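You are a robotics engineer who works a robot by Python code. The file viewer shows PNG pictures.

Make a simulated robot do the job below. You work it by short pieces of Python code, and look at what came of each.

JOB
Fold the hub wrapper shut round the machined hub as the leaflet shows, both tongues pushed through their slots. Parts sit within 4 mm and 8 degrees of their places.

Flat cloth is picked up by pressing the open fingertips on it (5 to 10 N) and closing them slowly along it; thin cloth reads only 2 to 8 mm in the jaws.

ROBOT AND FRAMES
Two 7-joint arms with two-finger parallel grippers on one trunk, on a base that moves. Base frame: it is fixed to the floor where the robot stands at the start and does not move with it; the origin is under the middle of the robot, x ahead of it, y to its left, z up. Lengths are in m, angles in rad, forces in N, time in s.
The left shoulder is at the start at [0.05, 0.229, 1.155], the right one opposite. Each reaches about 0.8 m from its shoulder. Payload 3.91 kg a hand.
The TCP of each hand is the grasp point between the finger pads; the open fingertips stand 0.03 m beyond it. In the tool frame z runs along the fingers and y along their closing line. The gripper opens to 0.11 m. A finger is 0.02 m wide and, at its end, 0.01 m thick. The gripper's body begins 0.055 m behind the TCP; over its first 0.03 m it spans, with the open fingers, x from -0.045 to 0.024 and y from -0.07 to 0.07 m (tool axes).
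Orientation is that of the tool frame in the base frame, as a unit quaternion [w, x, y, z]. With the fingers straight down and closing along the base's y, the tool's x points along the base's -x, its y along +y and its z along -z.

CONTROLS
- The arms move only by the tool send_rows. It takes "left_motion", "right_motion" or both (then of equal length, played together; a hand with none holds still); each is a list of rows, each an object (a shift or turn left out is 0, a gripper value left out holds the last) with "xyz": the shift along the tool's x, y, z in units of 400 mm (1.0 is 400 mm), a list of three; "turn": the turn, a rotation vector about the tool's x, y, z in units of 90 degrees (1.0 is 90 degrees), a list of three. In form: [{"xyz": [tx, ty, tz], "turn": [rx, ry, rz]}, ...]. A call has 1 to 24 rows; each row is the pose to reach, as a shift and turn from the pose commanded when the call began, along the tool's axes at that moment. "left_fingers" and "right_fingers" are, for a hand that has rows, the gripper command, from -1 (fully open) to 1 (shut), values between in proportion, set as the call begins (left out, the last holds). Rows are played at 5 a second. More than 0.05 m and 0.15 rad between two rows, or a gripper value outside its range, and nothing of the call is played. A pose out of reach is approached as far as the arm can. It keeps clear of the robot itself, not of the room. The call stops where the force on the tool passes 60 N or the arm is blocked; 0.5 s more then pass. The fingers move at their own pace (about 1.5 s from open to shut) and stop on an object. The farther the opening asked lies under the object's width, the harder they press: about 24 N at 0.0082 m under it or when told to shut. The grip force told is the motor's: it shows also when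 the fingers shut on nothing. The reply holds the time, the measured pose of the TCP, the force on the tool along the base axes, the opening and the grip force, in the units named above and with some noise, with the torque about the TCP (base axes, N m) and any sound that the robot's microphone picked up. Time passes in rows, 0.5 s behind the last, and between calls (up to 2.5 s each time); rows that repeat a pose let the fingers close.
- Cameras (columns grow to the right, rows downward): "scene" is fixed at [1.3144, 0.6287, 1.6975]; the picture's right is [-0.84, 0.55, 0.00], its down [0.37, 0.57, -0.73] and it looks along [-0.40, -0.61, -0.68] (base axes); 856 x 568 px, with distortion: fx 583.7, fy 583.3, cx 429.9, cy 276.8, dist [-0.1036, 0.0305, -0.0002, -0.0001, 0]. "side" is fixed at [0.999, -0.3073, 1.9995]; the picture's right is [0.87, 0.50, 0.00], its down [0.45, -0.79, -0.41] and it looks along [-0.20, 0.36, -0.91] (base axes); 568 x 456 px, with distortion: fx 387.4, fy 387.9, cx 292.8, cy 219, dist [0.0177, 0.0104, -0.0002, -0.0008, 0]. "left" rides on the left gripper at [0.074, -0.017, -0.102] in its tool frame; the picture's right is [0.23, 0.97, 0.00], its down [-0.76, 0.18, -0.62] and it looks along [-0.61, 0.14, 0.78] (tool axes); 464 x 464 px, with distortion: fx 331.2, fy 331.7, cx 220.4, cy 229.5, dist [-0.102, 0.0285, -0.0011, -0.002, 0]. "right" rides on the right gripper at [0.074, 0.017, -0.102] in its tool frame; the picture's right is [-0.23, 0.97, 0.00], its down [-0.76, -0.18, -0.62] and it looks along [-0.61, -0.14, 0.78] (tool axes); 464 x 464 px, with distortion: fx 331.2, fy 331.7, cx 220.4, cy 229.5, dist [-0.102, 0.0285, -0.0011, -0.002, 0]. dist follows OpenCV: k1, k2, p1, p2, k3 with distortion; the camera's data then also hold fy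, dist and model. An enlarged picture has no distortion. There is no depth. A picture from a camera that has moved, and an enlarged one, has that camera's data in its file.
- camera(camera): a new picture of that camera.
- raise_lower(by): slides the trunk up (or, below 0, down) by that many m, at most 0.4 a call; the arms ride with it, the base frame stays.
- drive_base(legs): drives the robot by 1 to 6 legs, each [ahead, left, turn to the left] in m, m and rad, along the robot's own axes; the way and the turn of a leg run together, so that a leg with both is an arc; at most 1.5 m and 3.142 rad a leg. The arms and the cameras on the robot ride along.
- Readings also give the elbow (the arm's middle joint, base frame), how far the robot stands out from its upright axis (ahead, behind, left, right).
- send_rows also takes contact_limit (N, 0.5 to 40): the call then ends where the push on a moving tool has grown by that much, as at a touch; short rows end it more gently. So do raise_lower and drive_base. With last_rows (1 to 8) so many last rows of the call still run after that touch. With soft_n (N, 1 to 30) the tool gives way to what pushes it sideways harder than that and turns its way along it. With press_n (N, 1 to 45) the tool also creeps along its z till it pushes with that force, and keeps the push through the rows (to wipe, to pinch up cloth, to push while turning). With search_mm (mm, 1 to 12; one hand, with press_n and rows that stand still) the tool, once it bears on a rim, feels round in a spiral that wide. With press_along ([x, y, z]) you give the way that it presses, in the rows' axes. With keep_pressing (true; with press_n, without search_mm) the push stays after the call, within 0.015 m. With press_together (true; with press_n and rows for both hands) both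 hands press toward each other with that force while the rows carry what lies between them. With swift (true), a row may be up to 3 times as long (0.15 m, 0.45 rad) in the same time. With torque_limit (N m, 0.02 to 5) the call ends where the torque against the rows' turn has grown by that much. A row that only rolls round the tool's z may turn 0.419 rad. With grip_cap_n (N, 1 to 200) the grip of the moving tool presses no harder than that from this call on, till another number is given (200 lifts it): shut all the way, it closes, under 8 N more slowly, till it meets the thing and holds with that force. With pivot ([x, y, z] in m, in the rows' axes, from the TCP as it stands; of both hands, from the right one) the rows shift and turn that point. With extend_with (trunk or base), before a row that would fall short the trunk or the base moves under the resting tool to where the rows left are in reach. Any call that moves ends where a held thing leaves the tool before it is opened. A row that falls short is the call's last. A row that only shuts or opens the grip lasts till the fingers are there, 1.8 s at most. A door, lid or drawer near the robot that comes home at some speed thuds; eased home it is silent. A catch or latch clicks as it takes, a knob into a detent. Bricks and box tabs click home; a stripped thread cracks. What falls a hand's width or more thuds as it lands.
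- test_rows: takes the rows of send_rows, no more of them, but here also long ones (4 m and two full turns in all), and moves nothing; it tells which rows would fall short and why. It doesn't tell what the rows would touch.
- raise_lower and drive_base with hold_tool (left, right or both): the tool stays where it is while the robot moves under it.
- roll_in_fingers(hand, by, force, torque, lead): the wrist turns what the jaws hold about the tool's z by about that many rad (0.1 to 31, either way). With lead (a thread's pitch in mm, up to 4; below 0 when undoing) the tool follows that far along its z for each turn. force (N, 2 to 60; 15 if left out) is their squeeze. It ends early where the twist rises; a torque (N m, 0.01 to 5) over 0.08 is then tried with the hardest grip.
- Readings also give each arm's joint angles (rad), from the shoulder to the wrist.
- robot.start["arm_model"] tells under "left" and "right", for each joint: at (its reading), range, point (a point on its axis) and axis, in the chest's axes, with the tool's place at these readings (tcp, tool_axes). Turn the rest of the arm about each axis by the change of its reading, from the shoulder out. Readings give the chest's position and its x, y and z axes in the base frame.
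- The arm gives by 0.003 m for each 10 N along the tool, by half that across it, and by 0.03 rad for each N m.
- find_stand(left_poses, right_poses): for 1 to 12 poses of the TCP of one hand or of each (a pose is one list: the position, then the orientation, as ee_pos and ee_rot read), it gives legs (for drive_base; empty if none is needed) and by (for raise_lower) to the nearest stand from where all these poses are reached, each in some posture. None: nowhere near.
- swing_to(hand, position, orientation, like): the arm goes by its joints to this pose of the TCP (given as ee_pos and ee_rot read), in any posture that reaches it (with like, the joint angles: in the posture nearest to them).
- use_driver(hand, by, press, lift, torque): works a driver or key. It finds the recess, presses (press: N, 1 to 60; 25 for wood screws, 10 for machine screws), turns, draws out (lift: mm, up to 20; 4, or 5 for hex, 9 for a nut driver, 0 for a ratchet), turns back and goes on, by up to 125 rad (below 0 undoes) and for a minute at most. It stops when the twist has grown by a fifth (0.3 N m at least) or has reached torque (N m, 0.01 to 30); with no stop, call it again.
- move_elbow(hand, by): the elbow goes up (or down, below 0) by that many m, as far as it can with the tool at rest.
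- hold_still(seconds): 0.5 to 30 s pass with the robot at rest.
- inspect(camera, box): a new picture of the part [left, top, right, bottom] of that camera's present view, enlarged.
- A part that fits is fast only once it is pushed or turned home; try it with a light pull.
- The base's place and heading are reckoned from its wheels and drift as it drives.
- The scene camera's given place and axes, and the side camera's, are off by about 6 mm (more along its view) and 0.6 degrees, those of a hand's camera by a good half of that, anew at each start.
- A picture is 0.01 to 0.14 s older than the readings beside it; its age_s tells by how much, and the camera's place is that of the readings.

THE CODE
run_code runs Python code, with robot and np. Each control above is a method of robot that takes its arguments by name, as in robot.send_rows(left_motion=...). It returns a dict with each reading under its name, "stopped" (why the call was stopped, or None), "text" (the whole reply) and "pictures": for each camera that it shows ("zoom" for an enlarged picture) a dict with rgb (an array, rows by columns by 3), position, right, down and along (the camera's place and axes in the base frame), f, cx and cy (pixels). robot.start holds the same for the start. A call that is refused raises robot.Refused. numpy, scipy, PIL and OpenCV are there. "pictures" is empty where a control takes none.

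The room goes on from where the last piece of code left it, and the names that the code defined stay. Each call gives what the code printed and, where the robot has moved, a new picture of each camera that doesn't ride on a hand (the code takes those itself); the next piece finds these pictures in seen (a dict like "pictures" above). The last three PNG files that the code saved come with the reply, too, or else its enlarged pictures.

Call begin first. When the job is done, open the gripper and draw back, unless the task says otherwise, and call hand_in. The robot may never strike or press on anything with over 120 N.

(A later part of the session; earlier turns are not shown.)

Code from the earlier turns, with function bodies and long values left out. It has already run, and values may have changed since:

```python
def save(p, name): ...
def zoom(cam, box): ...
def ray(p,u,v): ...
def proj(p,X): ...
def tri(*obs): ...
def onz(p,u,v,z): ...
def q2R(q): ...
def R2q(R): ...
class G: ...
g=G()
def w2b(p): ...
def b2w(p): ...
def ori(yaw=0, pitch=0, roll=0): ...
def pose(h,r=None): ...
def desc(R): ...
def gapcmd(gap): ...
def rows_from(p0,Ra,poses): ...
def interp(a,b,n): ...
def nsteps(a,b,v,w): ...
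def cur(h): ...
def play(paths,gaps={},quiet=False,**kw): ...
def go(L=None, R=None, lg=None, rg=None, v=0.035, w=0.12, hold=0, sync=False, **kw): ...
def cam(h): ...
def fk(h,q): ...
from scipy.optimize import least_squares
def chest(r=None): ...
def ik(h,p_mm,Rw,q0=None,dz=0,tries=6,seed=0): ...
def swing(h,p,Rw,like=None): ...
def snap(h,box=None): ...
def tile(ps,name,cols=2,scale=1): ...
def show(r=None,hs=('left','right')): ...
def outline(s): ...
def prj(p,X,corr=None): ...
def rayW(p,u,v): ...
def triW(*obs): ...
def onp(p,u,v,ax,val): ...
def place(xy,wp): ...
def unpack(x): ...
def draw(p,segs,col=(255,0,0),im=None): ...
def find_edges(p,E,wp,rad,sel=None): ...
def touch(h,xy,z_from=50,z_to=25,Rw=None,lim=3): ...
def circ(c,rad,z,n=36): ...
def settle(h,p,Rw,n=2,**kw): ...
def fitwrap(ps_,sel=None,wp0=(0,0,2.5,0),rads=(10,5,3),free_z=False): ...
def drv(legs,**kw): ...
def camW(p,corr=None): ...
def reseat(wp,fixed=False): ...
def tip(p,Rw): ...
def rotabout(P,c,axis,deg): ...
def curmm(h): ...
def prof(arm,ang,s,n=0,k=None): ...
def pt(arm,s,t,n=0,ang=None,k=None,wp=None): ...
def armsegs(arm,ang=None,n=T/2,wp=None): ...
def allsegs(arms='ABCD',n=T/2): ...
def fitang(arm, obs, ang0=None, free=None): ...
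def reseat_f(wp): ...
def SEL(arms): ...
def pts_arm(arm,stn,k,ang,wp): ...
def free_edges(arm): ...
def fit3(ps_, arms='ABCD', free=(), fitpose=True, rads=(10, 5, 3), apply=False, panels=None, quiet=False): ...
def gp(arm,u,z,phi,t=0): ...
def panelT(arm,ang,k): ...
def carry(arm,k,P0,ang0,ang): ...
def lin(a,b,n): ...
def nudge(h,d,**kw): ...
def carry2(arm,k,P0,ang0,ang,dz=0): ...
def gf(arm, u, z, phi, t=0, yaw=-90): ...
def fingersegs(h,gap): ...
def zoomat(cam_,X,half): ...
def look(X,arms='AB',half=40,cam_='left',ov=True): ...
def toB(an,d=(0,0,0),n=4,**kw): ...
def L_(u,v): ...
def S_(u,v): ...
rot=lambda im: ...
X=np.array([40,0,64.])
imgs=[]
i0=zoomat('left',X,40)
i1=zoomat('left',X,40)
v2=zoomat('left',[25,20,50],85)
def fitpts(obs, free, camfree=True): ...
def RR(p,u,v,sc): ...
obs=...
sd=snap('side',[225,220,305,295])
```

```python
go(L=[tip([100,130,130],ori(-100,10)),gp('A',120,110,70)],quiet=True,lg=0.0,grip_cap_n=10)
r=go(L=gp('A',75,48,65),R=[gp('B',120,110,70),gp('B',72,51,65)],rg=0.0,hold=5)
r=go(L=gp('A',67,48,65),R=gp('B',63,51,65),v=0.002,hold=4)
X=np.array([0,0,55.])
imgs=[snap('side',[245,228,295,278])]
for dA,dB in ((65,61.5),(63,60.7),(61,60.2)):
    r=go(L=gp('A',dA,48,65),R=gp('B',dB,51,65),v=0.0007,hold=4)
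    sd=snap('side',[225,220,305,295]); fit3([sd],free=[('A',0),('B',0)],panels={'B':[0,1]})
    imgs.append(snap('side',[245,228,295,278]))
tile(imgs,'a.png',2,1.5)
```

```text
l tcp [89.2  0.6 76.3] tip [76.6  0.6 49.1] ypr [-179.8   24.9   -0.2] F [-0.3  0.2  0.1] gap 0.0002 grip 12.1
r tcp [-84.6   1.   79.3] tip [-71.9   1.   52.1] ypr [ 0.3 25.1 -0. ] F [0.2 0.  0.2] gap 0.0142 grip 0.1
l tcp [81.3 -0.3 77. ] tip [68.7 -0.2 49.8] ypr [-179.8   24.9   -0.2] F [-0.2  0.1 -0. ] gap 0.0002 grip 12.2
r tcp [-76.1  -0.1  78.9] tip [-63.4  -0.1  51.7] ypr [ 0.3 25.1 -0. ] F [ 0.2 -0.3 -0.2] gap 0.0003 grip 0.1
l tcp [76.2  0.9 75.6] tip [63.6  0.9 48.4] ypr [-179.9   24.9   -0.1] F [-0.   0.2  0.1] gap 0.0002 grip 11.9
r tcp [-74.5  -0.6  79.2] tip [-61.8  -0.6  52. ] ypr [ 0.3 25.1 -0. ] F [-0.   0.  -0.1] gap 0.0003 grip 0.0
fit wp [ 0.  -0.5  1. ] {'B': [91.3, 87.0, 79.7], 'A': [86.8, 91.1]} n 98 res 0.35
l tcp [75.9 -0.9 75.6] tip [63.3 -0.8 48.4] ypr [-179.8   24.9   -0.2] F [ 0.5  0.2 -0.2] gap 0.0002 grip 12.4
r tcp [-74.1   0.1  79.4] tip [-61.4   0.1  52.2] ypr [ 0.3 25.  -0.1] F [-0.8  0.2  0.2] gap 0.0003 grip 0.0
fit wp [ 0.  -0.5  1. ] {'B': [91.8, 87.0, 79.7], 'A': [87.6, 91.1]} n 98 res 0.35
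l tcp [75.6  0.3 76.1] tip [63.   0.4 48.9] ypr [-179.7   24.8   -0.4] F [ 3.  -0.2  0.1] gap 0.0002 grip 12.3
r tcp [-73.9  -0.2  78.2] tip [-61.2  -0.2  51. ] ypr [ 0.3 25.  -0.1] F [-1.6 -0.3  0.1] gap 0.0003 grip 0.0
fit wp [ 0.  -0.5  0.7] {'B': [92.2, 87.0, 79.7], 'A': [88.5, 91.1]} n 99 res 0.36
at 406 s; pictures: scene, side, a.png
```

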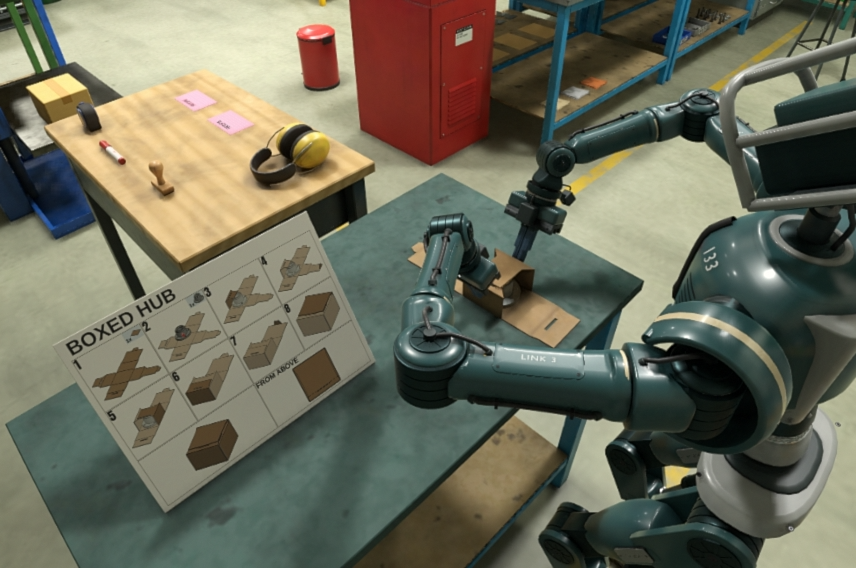

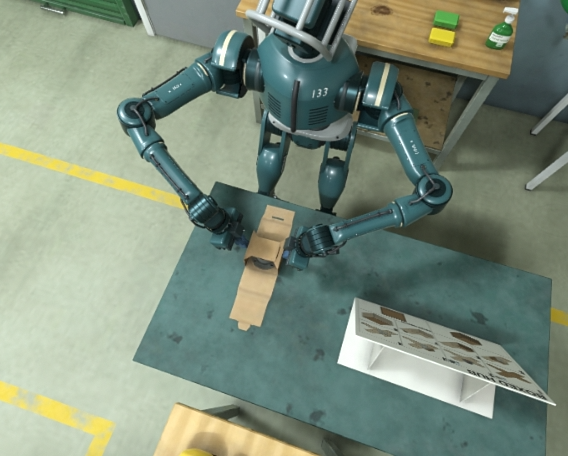

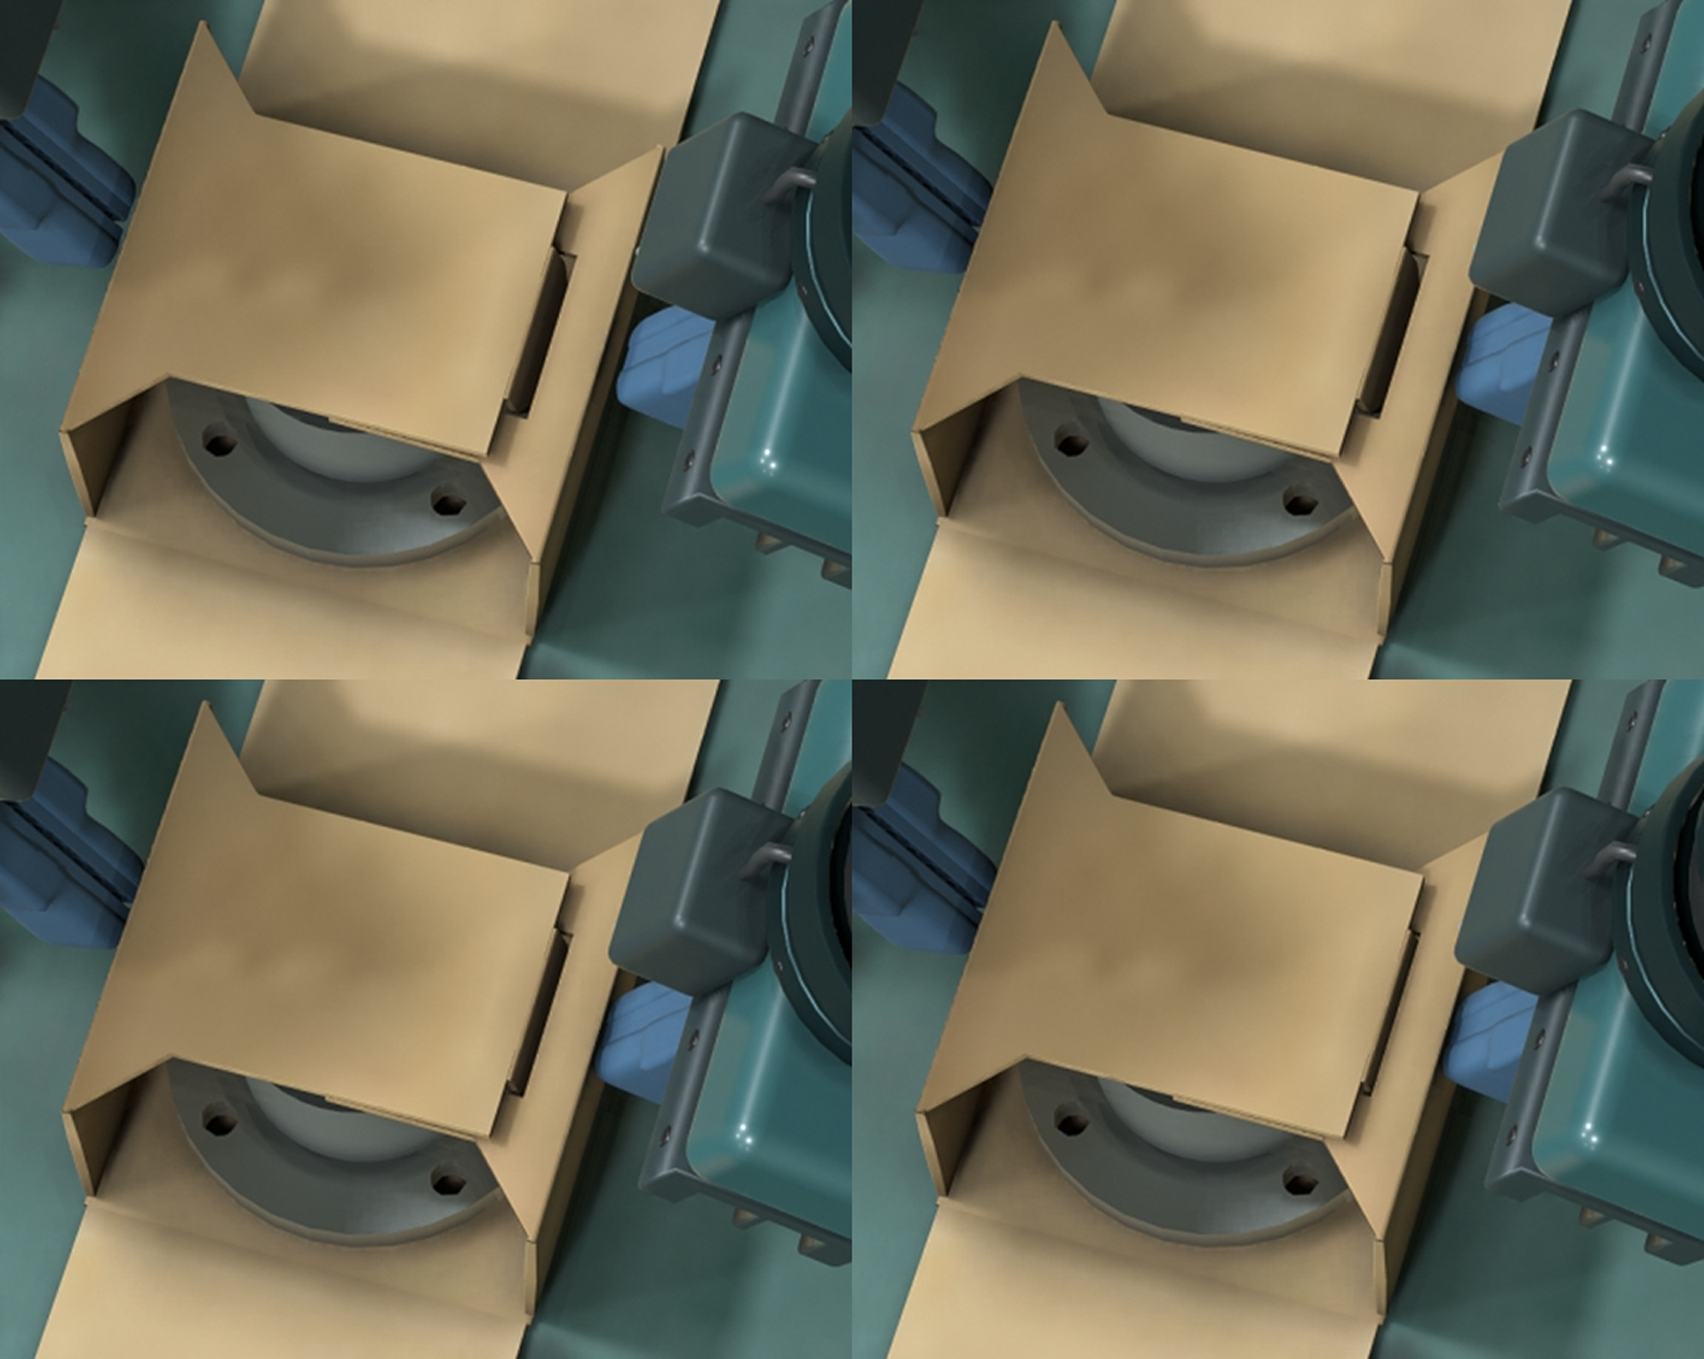

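```python
r=go(R=gp('B',72,51,65),v=0.001,hold=2)
r=go(L=gp('A',57,48,65),v=0.0007,hold=4)
sd=snap('side',[225,220,305,295]); fit3([sd],free=[('A',0),('B',0)],panels={'B':[0,1]},rads=(20,10,5,3))
r=go(L=gp('A',72,48,65),v=0.001,hold=2)
r=go(L=[gp('A',110,110,70),tip([100,130,130],ori(-100,10)),tip([35,115,75],ori(-90,35))],R=[gp('B',110,110,70),tip([-150,40,140],ori(-40,15))],lg=0.11,rg=0.11,hold=4)
sd=snap('side',[225,220,305,295]); fit3([sd],free=[('A',0),('B',0)],panels={'B':[0,1]},apply=True)
v2=zoomat('left',[25,20,50],85); v3=zoomat('left',[40,15,55],39)
tile([rot(v2['rgb']),rot(v3['rgb'])],'a.png',2,2)
```

```text
r tcp [-83.9   0.4  79. ] tip [-71.2   0.5  51.8] ypr [ 0.3 25.1 -0. ] F [-0.1 -0.3 -0.2] gap 0.0003 grip 0.1
l tcp [71.  -0.6 76.6] tip [58.4 -0.5 49.4] ypr [-179.7   24.7   -0.3] F [3.  0.1 0.1] gap 0.0002 grip 12.1
fit wp [-3.9 -0.4  1.9] {'B': [90.8, 87.0, 79.7], 'A': [89.5, 91.1]} n 99 res 0.29
l tcp [86.1 -1.2 76.8] tip [73.5 -1.  49.6] ypr [-179.9   25.    -0.3] F [-0.1  0.3  0.8] gap 0.0002 grip 12.3
l tcp [ 35.6 131.5  98.8] tip [ 35.7 114.3  74.2] ypr [-90.2  35.    0.4] F [-0.4  0.  -0.1] gap 0.1101 grip 0.0
r tcp [-154.7   44.9  168.3] tip [-148.5   39.8  139.4] ypr [-39.5  15.5  -0. ] F [-0.   0.1 -0.1] gap 0.1101 grip 0.1
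fit wp [-3.9  0.3  0.8] {'B': [91.2, 87.0, 79.7], 'A': [77.3, 91.1]} n 82 res 0.43
at 419 s; pictures: scene, side, a.png
```

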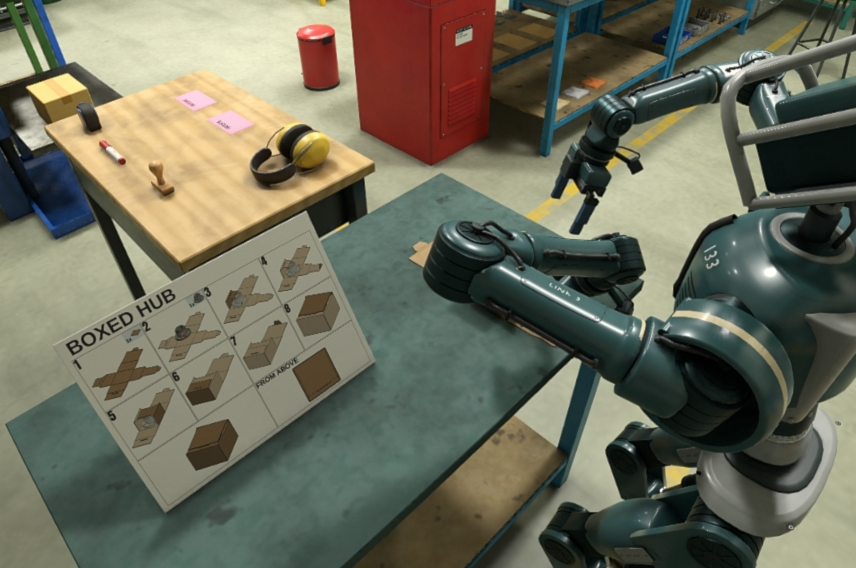

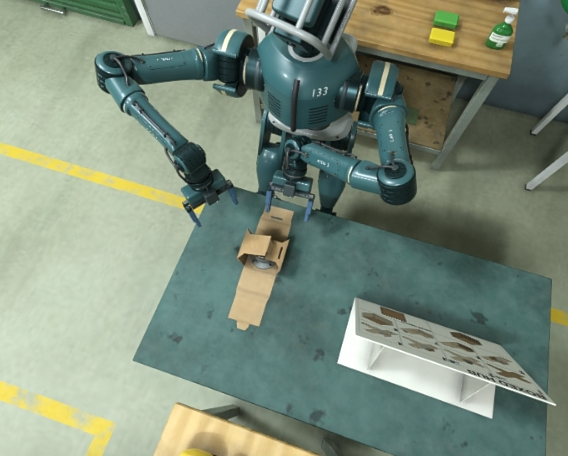

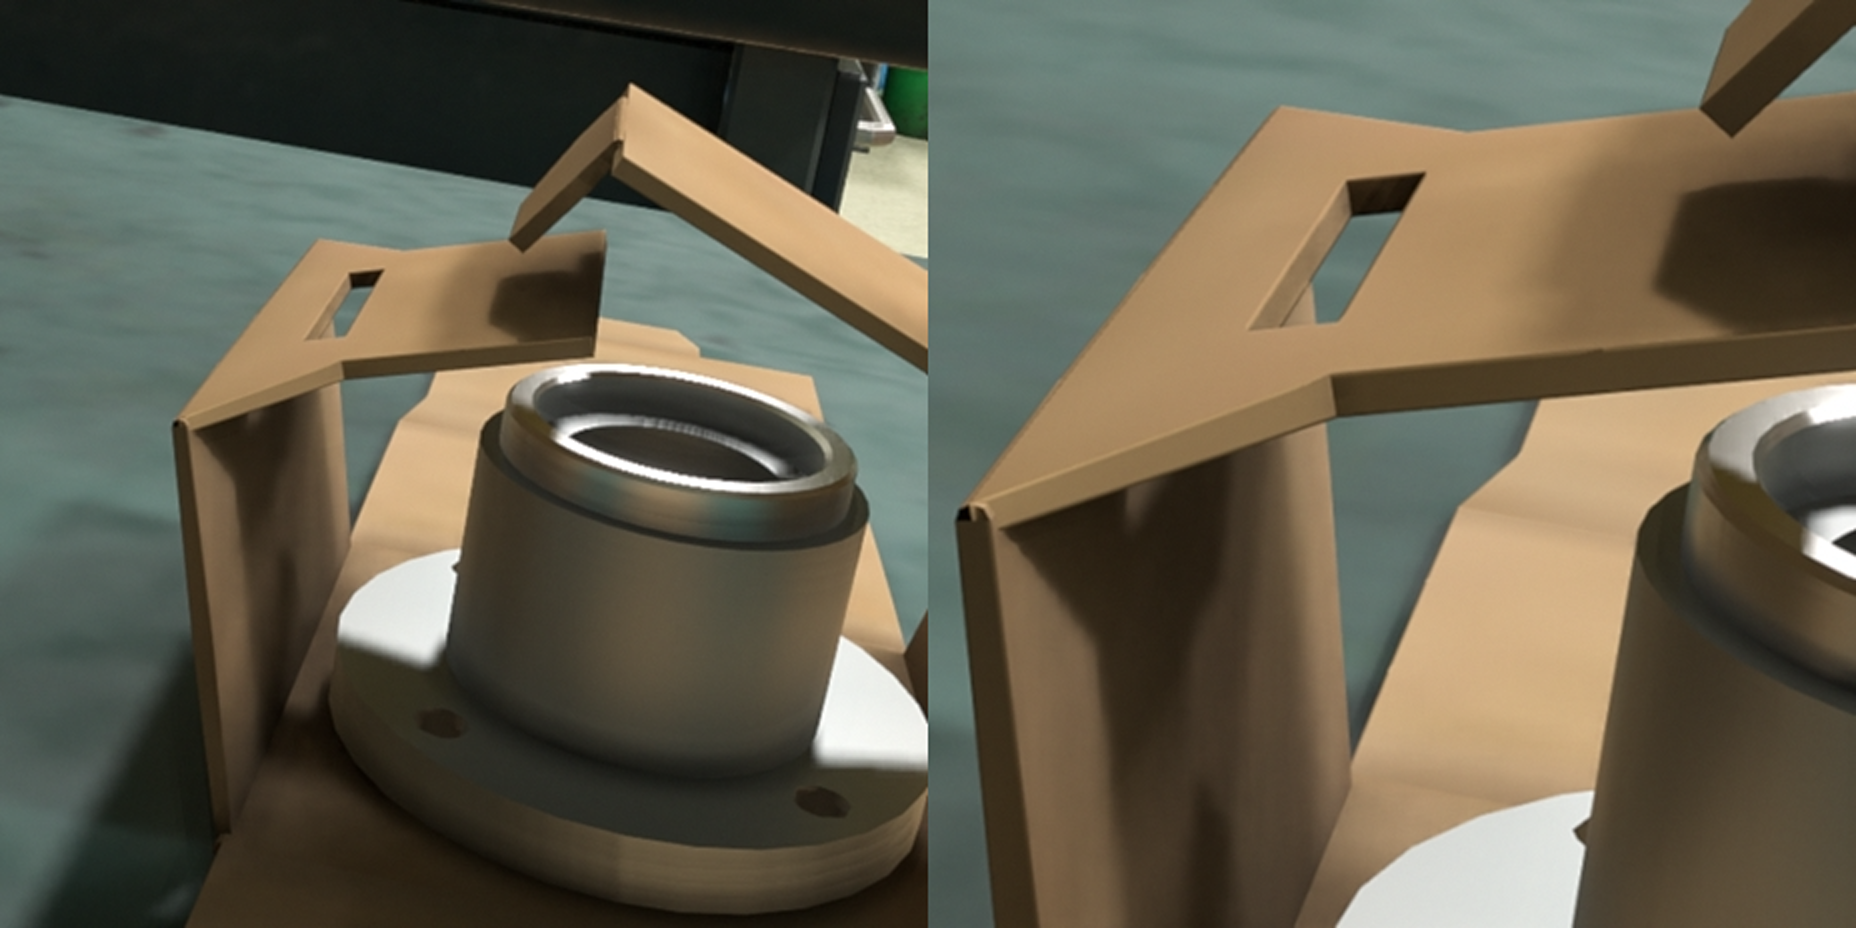

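```python
r=go(L=[tip([100,130,130],ori(-100,10)),tip([160,85,130],ori(-140,20))],hold=4)
sd=snap('side',[205,205,315,305])
w,_=fit3([sd],'CD'); reseat_f([w[0],w[1],0,w[2]]); reseat([w[0],w[1],0,w[2]])
g.ang['A']=[77.5,88]; g.ang['B']=[70,80,95]
vl=snap('left',[60,0,380,280]); vr=snap('right',[60,0,380,280])
fit3([sd,vr],free=[('A',0),('B',0),('B',1)],panels={'B':[0,1]},rads=(20,10,5,3),apply=True)
obs=[(*RR(v2,221,833,2),'A',0,51.7,49.6,0),(*RR(v2,180,425,2),'A',0,110.1,49.6,0),(*RR(v2,319,240,2),'A',1,110.1,-49.6,-1.25),(*RR(v2,595,337,2),'A',1,161.8,31.1,-1.25),(*RR(v2,606,230,2),'A',1,161.8,-31.1,-1.25),(*RR(v2,342,362,2),'A',1,128.3,31.1,-1.25),
(*RR(v2,624,157,2),'B',1,203,-31.1,-1.25),(*RR(v2,630,84,2),'B',1,203,31.1,-1.25),(*RR(v2,522,251,2),'B',2,223.9,-11.8,1.25),(*RR(v2,509,239,2),'B',2,223.9,-11.8,-1.25)]
fitpts(obs,[('A',0),('A',1),('B',0),('B',1),('B',2)])
tile([rot(draw(v2,allsegs('AB',n=-1.25))),draw(sd,allsegs(n=-1.25)),rot(draw(vl,allsegs('AB',n=-1.25))),rot(draw(vr,allsegs('AB',n=-1.25)))],'a.png',2,1.5)
```

```text
l tcp [168.6  92.3 159.4] tip [160.9  85.6 131.2] ypr [-140.    19.9    0.4] F [ 0.2 -0.1  0. ] gap 0.1101 grip 0.0
fit wp [-4.  0.  1.] {} n 88 res 0.24
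fit wp [-0.2 -1.  -1.1] {'B': [76.7, 78.2, 95.0], 'A': [76.8, 88.0]} n 287 res 0.55
{'A': [78.1, 85.7], 'B': [76.0, 80.6, 80.0]} shift [-0.7 -0.5  0.1] res [ 0.1 -1.1 -0.3  0.3  0.4  0.1  0.4  0.3  0.2 -0.9 -0.6  1.1  0.3  0.3  0.5 -1.4 -0.4  0.5 -0.4  0.4]
at 422 s; pictures: scene, side, a.png
```

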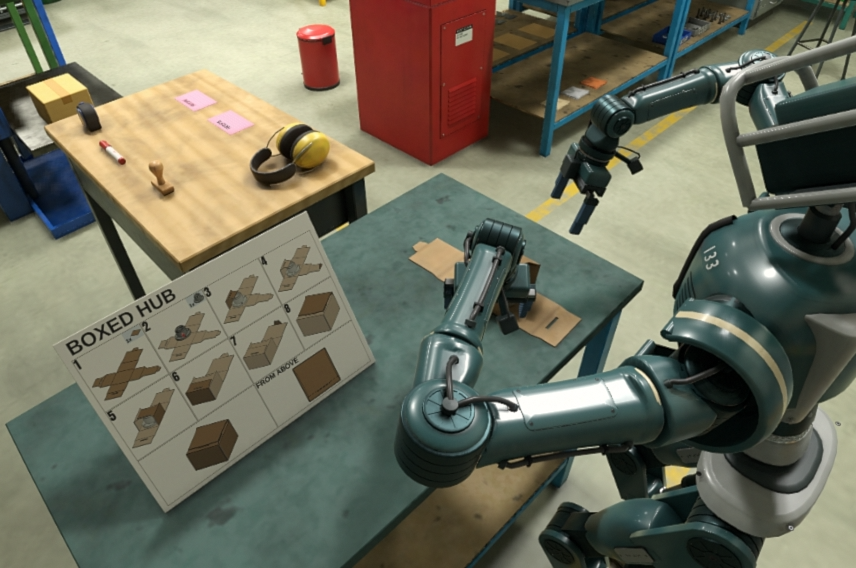

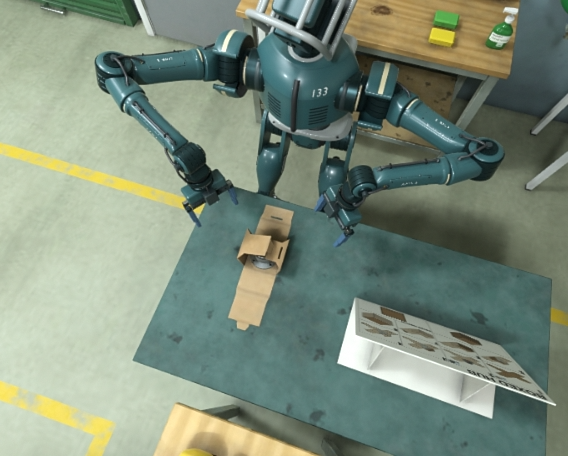

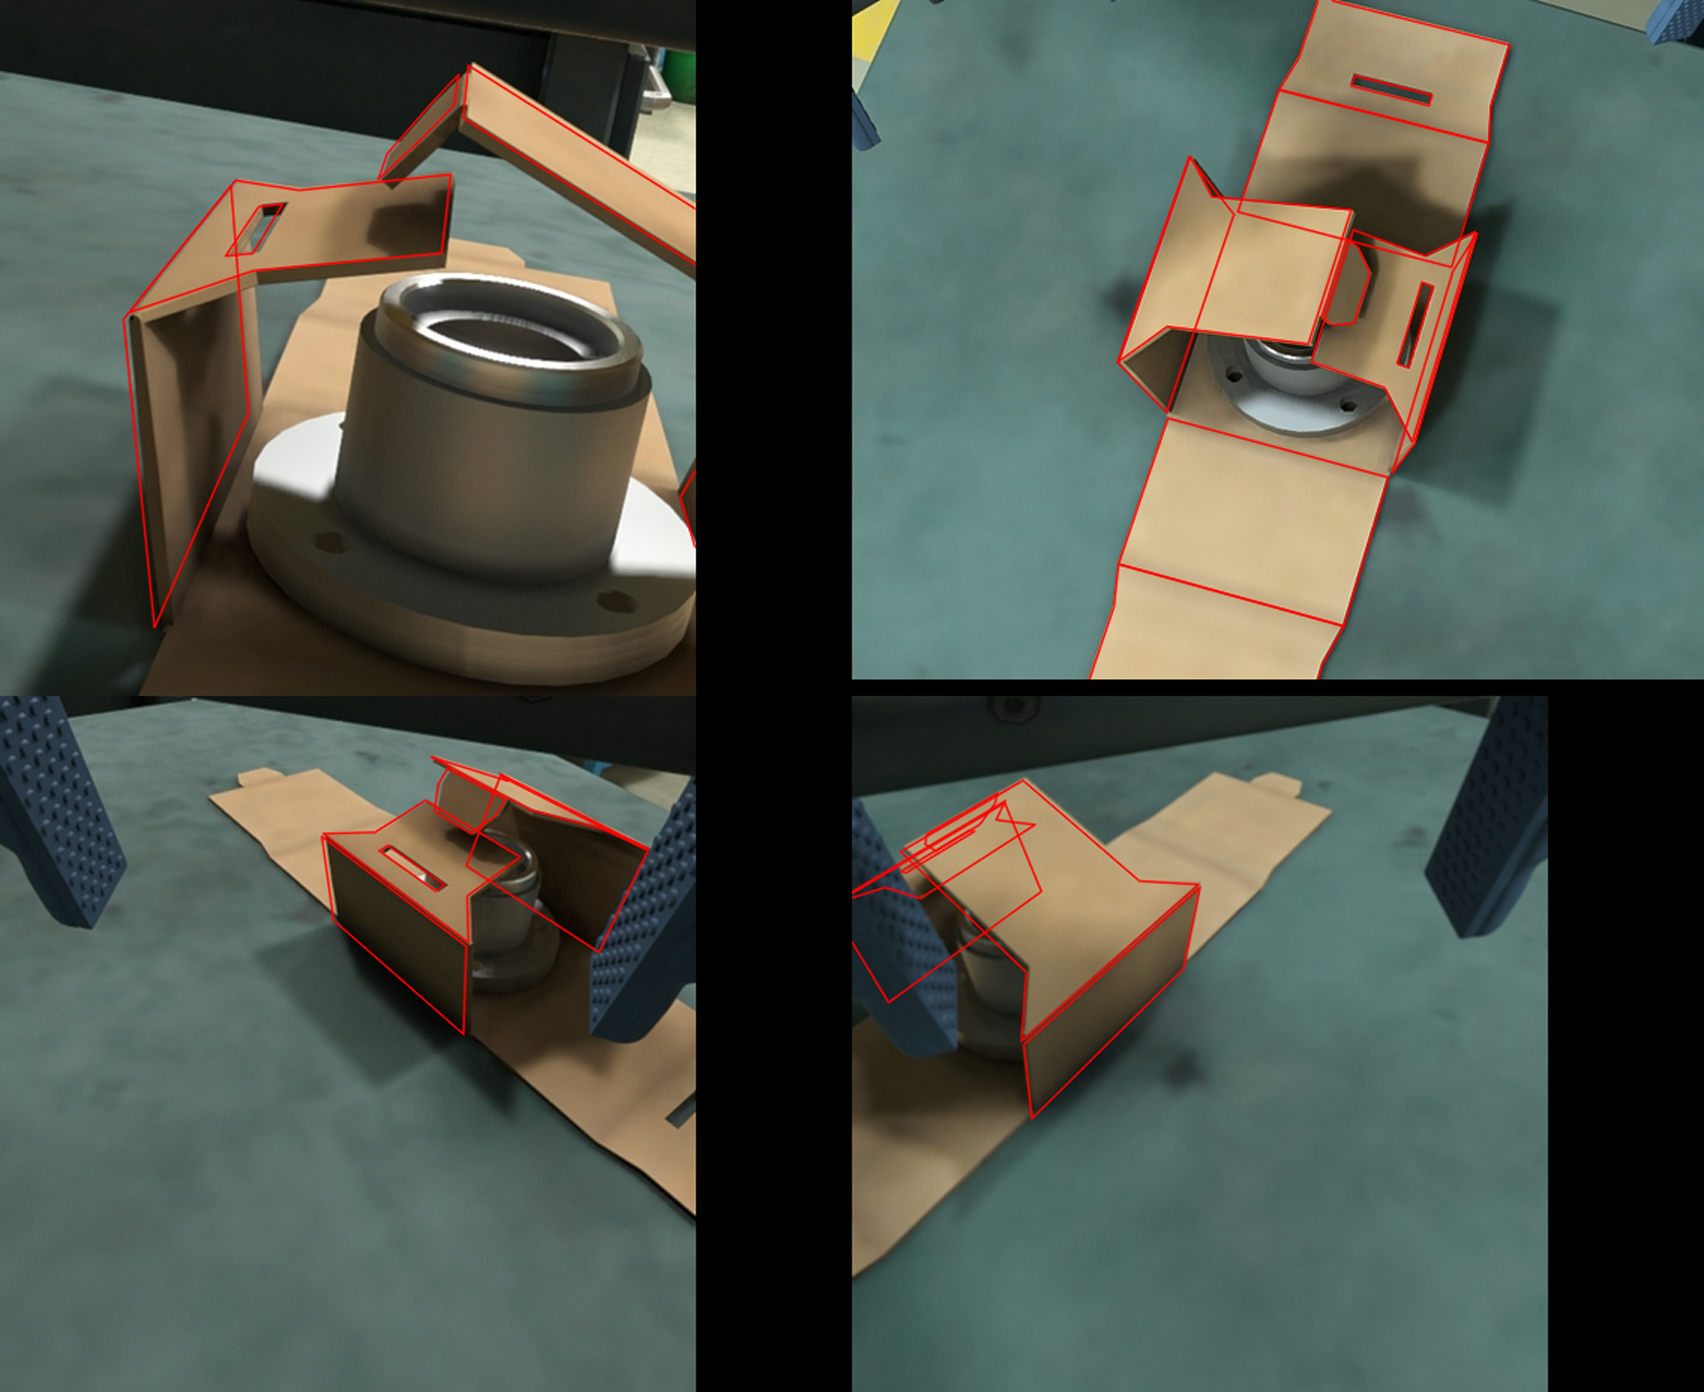

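```python
g.ang['A']=[77.7,85.7]; g.ang['B']=[76.3,79.5,80]; bang=list(g.ang['B'])
u,z=prof('B',bang,158.3,7); P0=gp('B',u,z,118)
q=g.last['right_joint angles']
for an in [bang,[45,70,80],[20,60,80],[4,133,80]]:
    Pq=carry('B',1,P0,bang,an); q,ep,er,m=ik('right',*Pq,q0=q); print(np.round(an),np.round(Pq[0]),np.round(q,2),round(ep,1),round(m,2))
go(L=tip([240,110,150],ori(-90,0)),quiet=True,lg=0.0)
r=go(R=[gp('B',60,140,95),gp('B',u-12,z+30,118)],rg=0.085,hold=3)
r=go(R=P0,v=0.006,hold=4)
b=snap('right',[60,0,400,300]); w,_=fit3([b],'B',rads=(10,5,3),panels={'B':[1]}); print(r['right_joint angles'])
tile([draw(b,allsegs('B',n=-1.25))],'a.png',1,2)
```

```text
[76. 80. 80.] [ -9.   0. 100.] [ 1.72 -0.12 -1.92  1.11  1.68 -1.76 -0.42] 0.0 0.25
[45 70 80] [-77.   0. 112.] [ 1.57  0.53 -1.57  1.59  1.68 -1.38 -0.53] 0.0 0.63
[20 60 80] [-133.    0.   88.] [ 0.96  0.78 -0.95  1.61  1.83 -1.24 -0.99] 0.0 0.77
[  4 133  80] [-71.   0.  61.] [ 1.62  0.29 -1.8   1.46  1.58 -1.51 -0.42] 0.0 0.5
r tcp [  1.3   0.7 129.7] tip [-12.6   0.5 103.1] ypr [  0.1 -27.6  -0.3] F [-0.1  0.1  0.1] gap 0.0858 grip 0.0
r tcp [ -8.6   1.1 100. ] tip [-22.5   0.9  73.4] ypr [  0.1 -27.6  -0.3] F [-0.  -0.1 -0.1] gap 0.0858 grip 0.1
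fit wp [ 2.9 -2.  -4. ] {} n 29 res 0.46
[1.827, -0.15, -2.08, 1.134, 1.848, -1.648, -0.431]
at 430 s; pictures: scene, side, a.png
```

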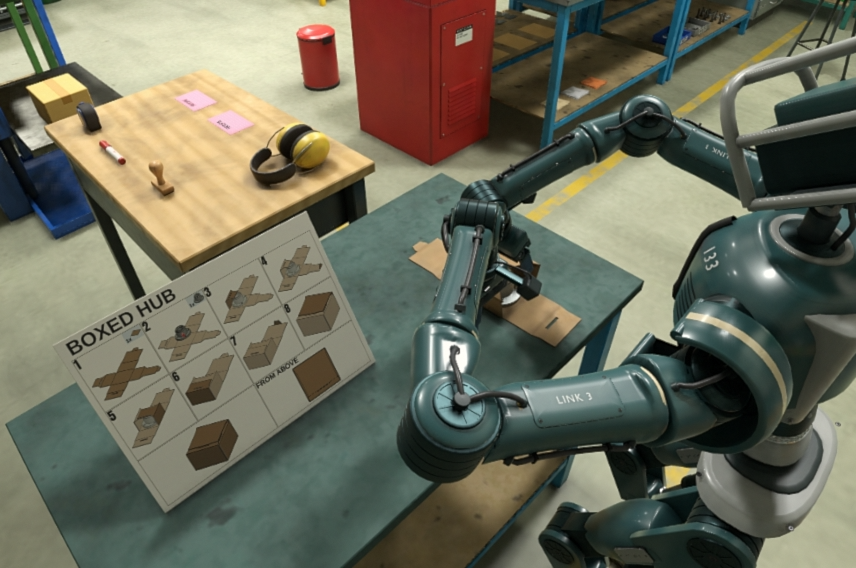

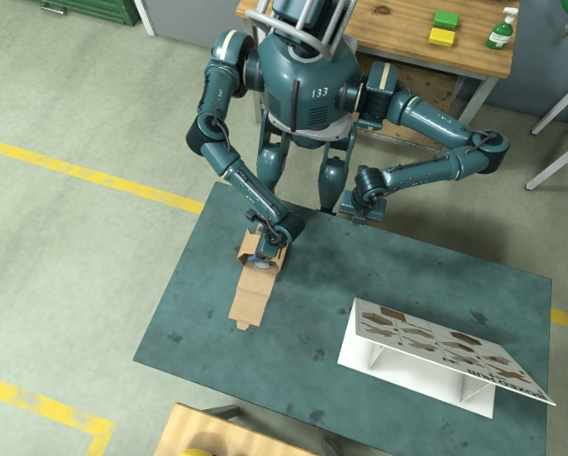

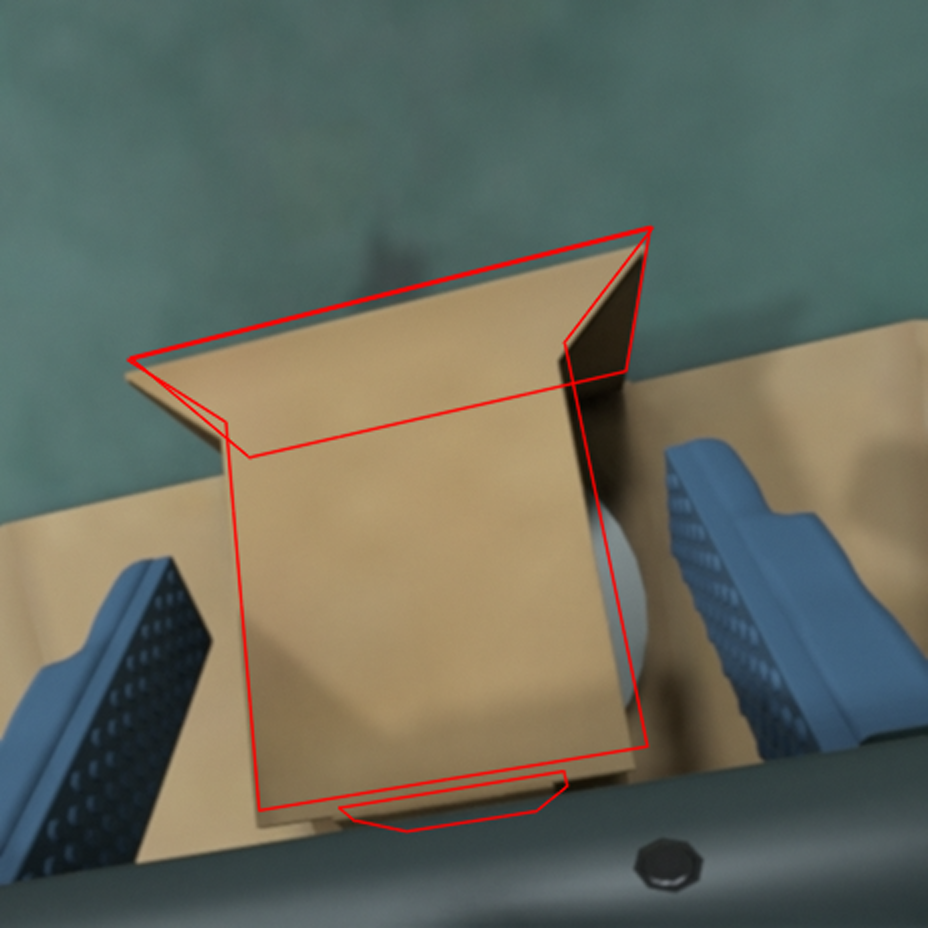

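```python
r=nudge('right',[0,-2.2,0],hold=3)
r=go(R=(None,None),rg=0.0,grip_cap_n=18,hold=8)
p,Rw=curmm('right'); PB=(p-[2.5,0,0],Rw); g.cb=list(bang); g.db=[2.5,0,0]
r=toB([50,70,80],(2,0,0),n=12)
r=toB([20,62,80],(1,0,0),n=14)
sd=snap('side',[195,205,305,305]); w,_=fit3([sd],'CD'); g.wp=np.array(w); fit3([sd],'BCD',free=[('B',0),('B',1)],panels={'B':[0,1]})
Pt=pt('B',223.9,0,-1.25); print(Pt)
def LT(P,back=0): 
    Rw=ori(-90,0,-40); return tip(np.array(P)-Rw.apply([0,0,back]),Rw)
r=go(L=[tip([60,20,190],ori(-90,0,-20)),LT(Pt,25)],hold=4)
vl=zoomat('left',Pt,60)
tile([rot(draw(vl,allsegs('B',n=-1.25))),draw(sd,allsegs(n=-1.25))],'a.png',2,1.7)
```

```text
r tcp [-10.2  -1.7 100.3] tip [-24.1  -1.8  73.7] ypr [  0.1 -27.6  -0.3] F [ 0.1 -0.   0.1] gap 0.0858 grip 0.1
r tcp [-10.8  -1.9 100.3] tip [-24.7  -2.1  73.7] ypr [  0.1 -27.6  -0.3] F [ 0.1  0.2 -0. ] gap 0.061 grip 16.8
r tcp [-68.1  -2.  113.7] tip [-64.1  -2.1  84. ] ypr [-0.1  7.7 -0.2] F [-1.4 -3.6  2.4] gap 0.061 grip 16.2
r tcp [-131.    -2.    86.5] tip [-109.5   -1.9   65.6] ypr [ 0.5 45.7 -0.2] F [-1.  -0.4  0.5] gap 0.061 grip 17.1
fit wp [ 0.1 -0.3  7.8] {} n 90 res 0.24
fit wp [ 0.1 -0.6  7.8] {'B': [17.6, 65.1, 80.0]} n 129 res 0.31
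[-103.0676   -1.1274  118.8027]
l tcp [-67.4  -0.9 162.6] tip [-86.7  -0.9 139.7] ypr [-90.    0.  -40.1] F [-0.  -0.3 -0.4] gap 0.0 grip 16.3
at 443 s; pictures: scene, side, a.png
```

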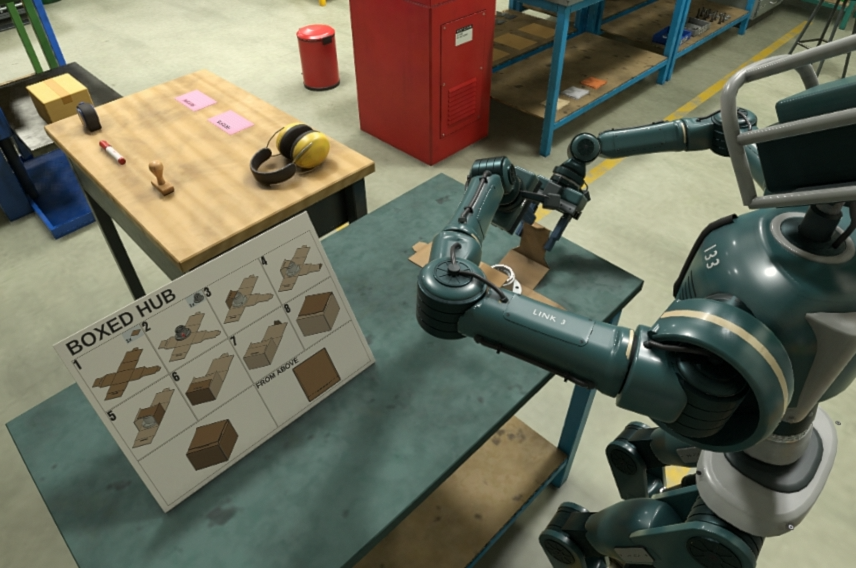

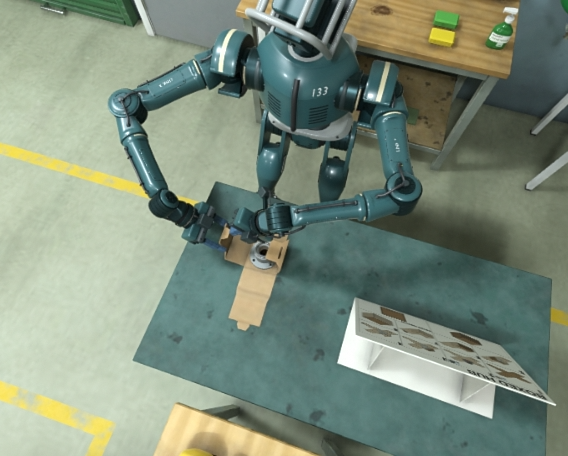

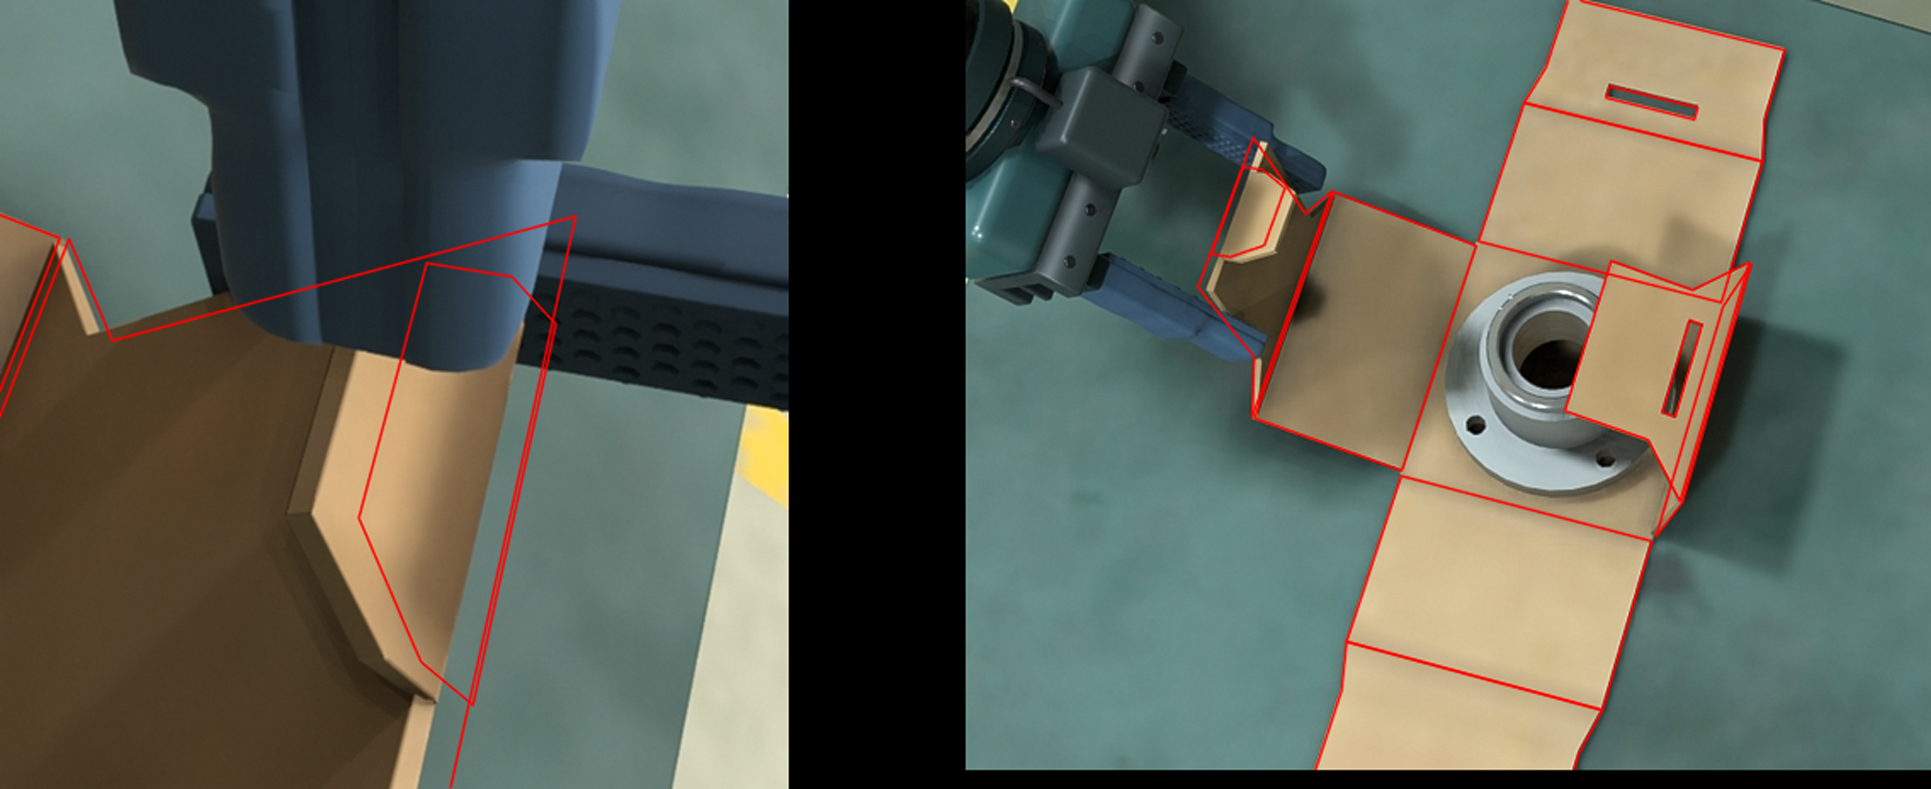

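```python
g.ang['B']=[18,66,82]
obs=[(*RR(vl,312,514,1.7),'B',2,223.9,-11.8,-1.25),(*RR(vl,287,515,1.7),'B',2,223.9,-11.8,1.25),(*RR(vl,385,660,1.7),'B',2,211.6,-18.1,-1.25),(*RR(vl,436,700,1.7),'B',2,203.3,-18.1,-1.25),(*RR(vl,58,243,1.7),'B',1,113.6,49.6,1.25),(*RR(vl,88,334,1.7),'B',1,131.7,31.1,1.25),
(*S_(1274,248),'B',2,223.9,11.8,-1.25),(*S_(1292,193),'B',2,223.9,-11.8,-1.25),(*S_(1206,291),'B',1,203,31.1,-1.25),(*S_(1258,142),'B',1,203,-31.1,-1.25),(*S_(1254,417),'B',1,113.6,49.6,0),(*S_(1333,193),'B',1,113.6,-49.6,0)]
fitpts(obs,[('B',0),('B',1),('B',2)])
print(pt('B',223.9,0,-1.25),pt('B',203.3,0,0))
```

```text
{'B': [17.8, 66.6, 80.2]} shift [-0.3  0.7  0.8 -0.3  0.  -0.6] res [-0.3  0.4 -0.7 -0.2  2.   1.4 -1.5 -0.5  2.5  1.5 -1.7 -3.  -0.8  1.   0.7 -0.3 -0.4 -0.4  1.3 -0.7 -0.6  0.6 -0.3 -0.3]
[-99.6897  -1.1011 116.1543] [-119.2239   -1.253   109.4975]
at 443 s; pictures: none, as the robot has not moved
```

```python
sh=np.array([-0.3,0.7,0.8]); b01=g.ang['B'][:2]
def tg(th_,back=0): return LT(pt('B',223.9,0,-1.25,b01+[th_],2)+sh,back)
r=go(L=tg(80,4),v=0.005,hold=3)
r=go(L=[tg(t_) for t_ in np.arange(80,121,4)],hold=3)
va=zoomat('left',Pt,60)
r=go(L=[tg(t_) for t_ in np.arange(123,137,3)],hold=4)
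vb=zoomat('left',Pt,60); sdb=zoomat('side',Pt,22)
r=go(L=[tg(t_) for t_ in np.arange(130,89,-5)]+[tg(90,22)],v=0.005,hold=3)
vc=zoomat('left',Pt,60); sd=zoomat('side',Pt,22)
tile([rot(va['rgb']),rot(vb['rgb']),rot(vc['rgb'])],'a.png',3,1.3); tile([sdb,sd],'b.png',2,1.5)
```

```text
l tcp [-78.9  -0.6 143.9] tip [-98.3  -0.7 121. ] ypr [-90.    0.  -40.1] F [0.2 0.3 0. ] gap 0.0 grip 15.7
l tcp [-79.9  -1.1 127.2] tip [-99.2  -1.2 104.2] ypr [-89.9   0.1 -40.1] F [1.7 0.5 0.4] gap 0.0 grip 15.7
l tcp [-81.1   0.2 122.6] tip [-100.4    0.1   99.6] ypr [-89.9   0.1 -40.1] F [ 0.9 -0.6  1.2] gap 0.0 grip 16.2
l tcp [-66.2  -0.8 154.3] tip [-85.5  -0.9 131.3] ypr [-89.9   0.1 -40.1] F [ 0.1 -0.1  0.1] gap 0.0 grip 15.9
at 453 s; pictures: scene, side, a.png, b.png
```

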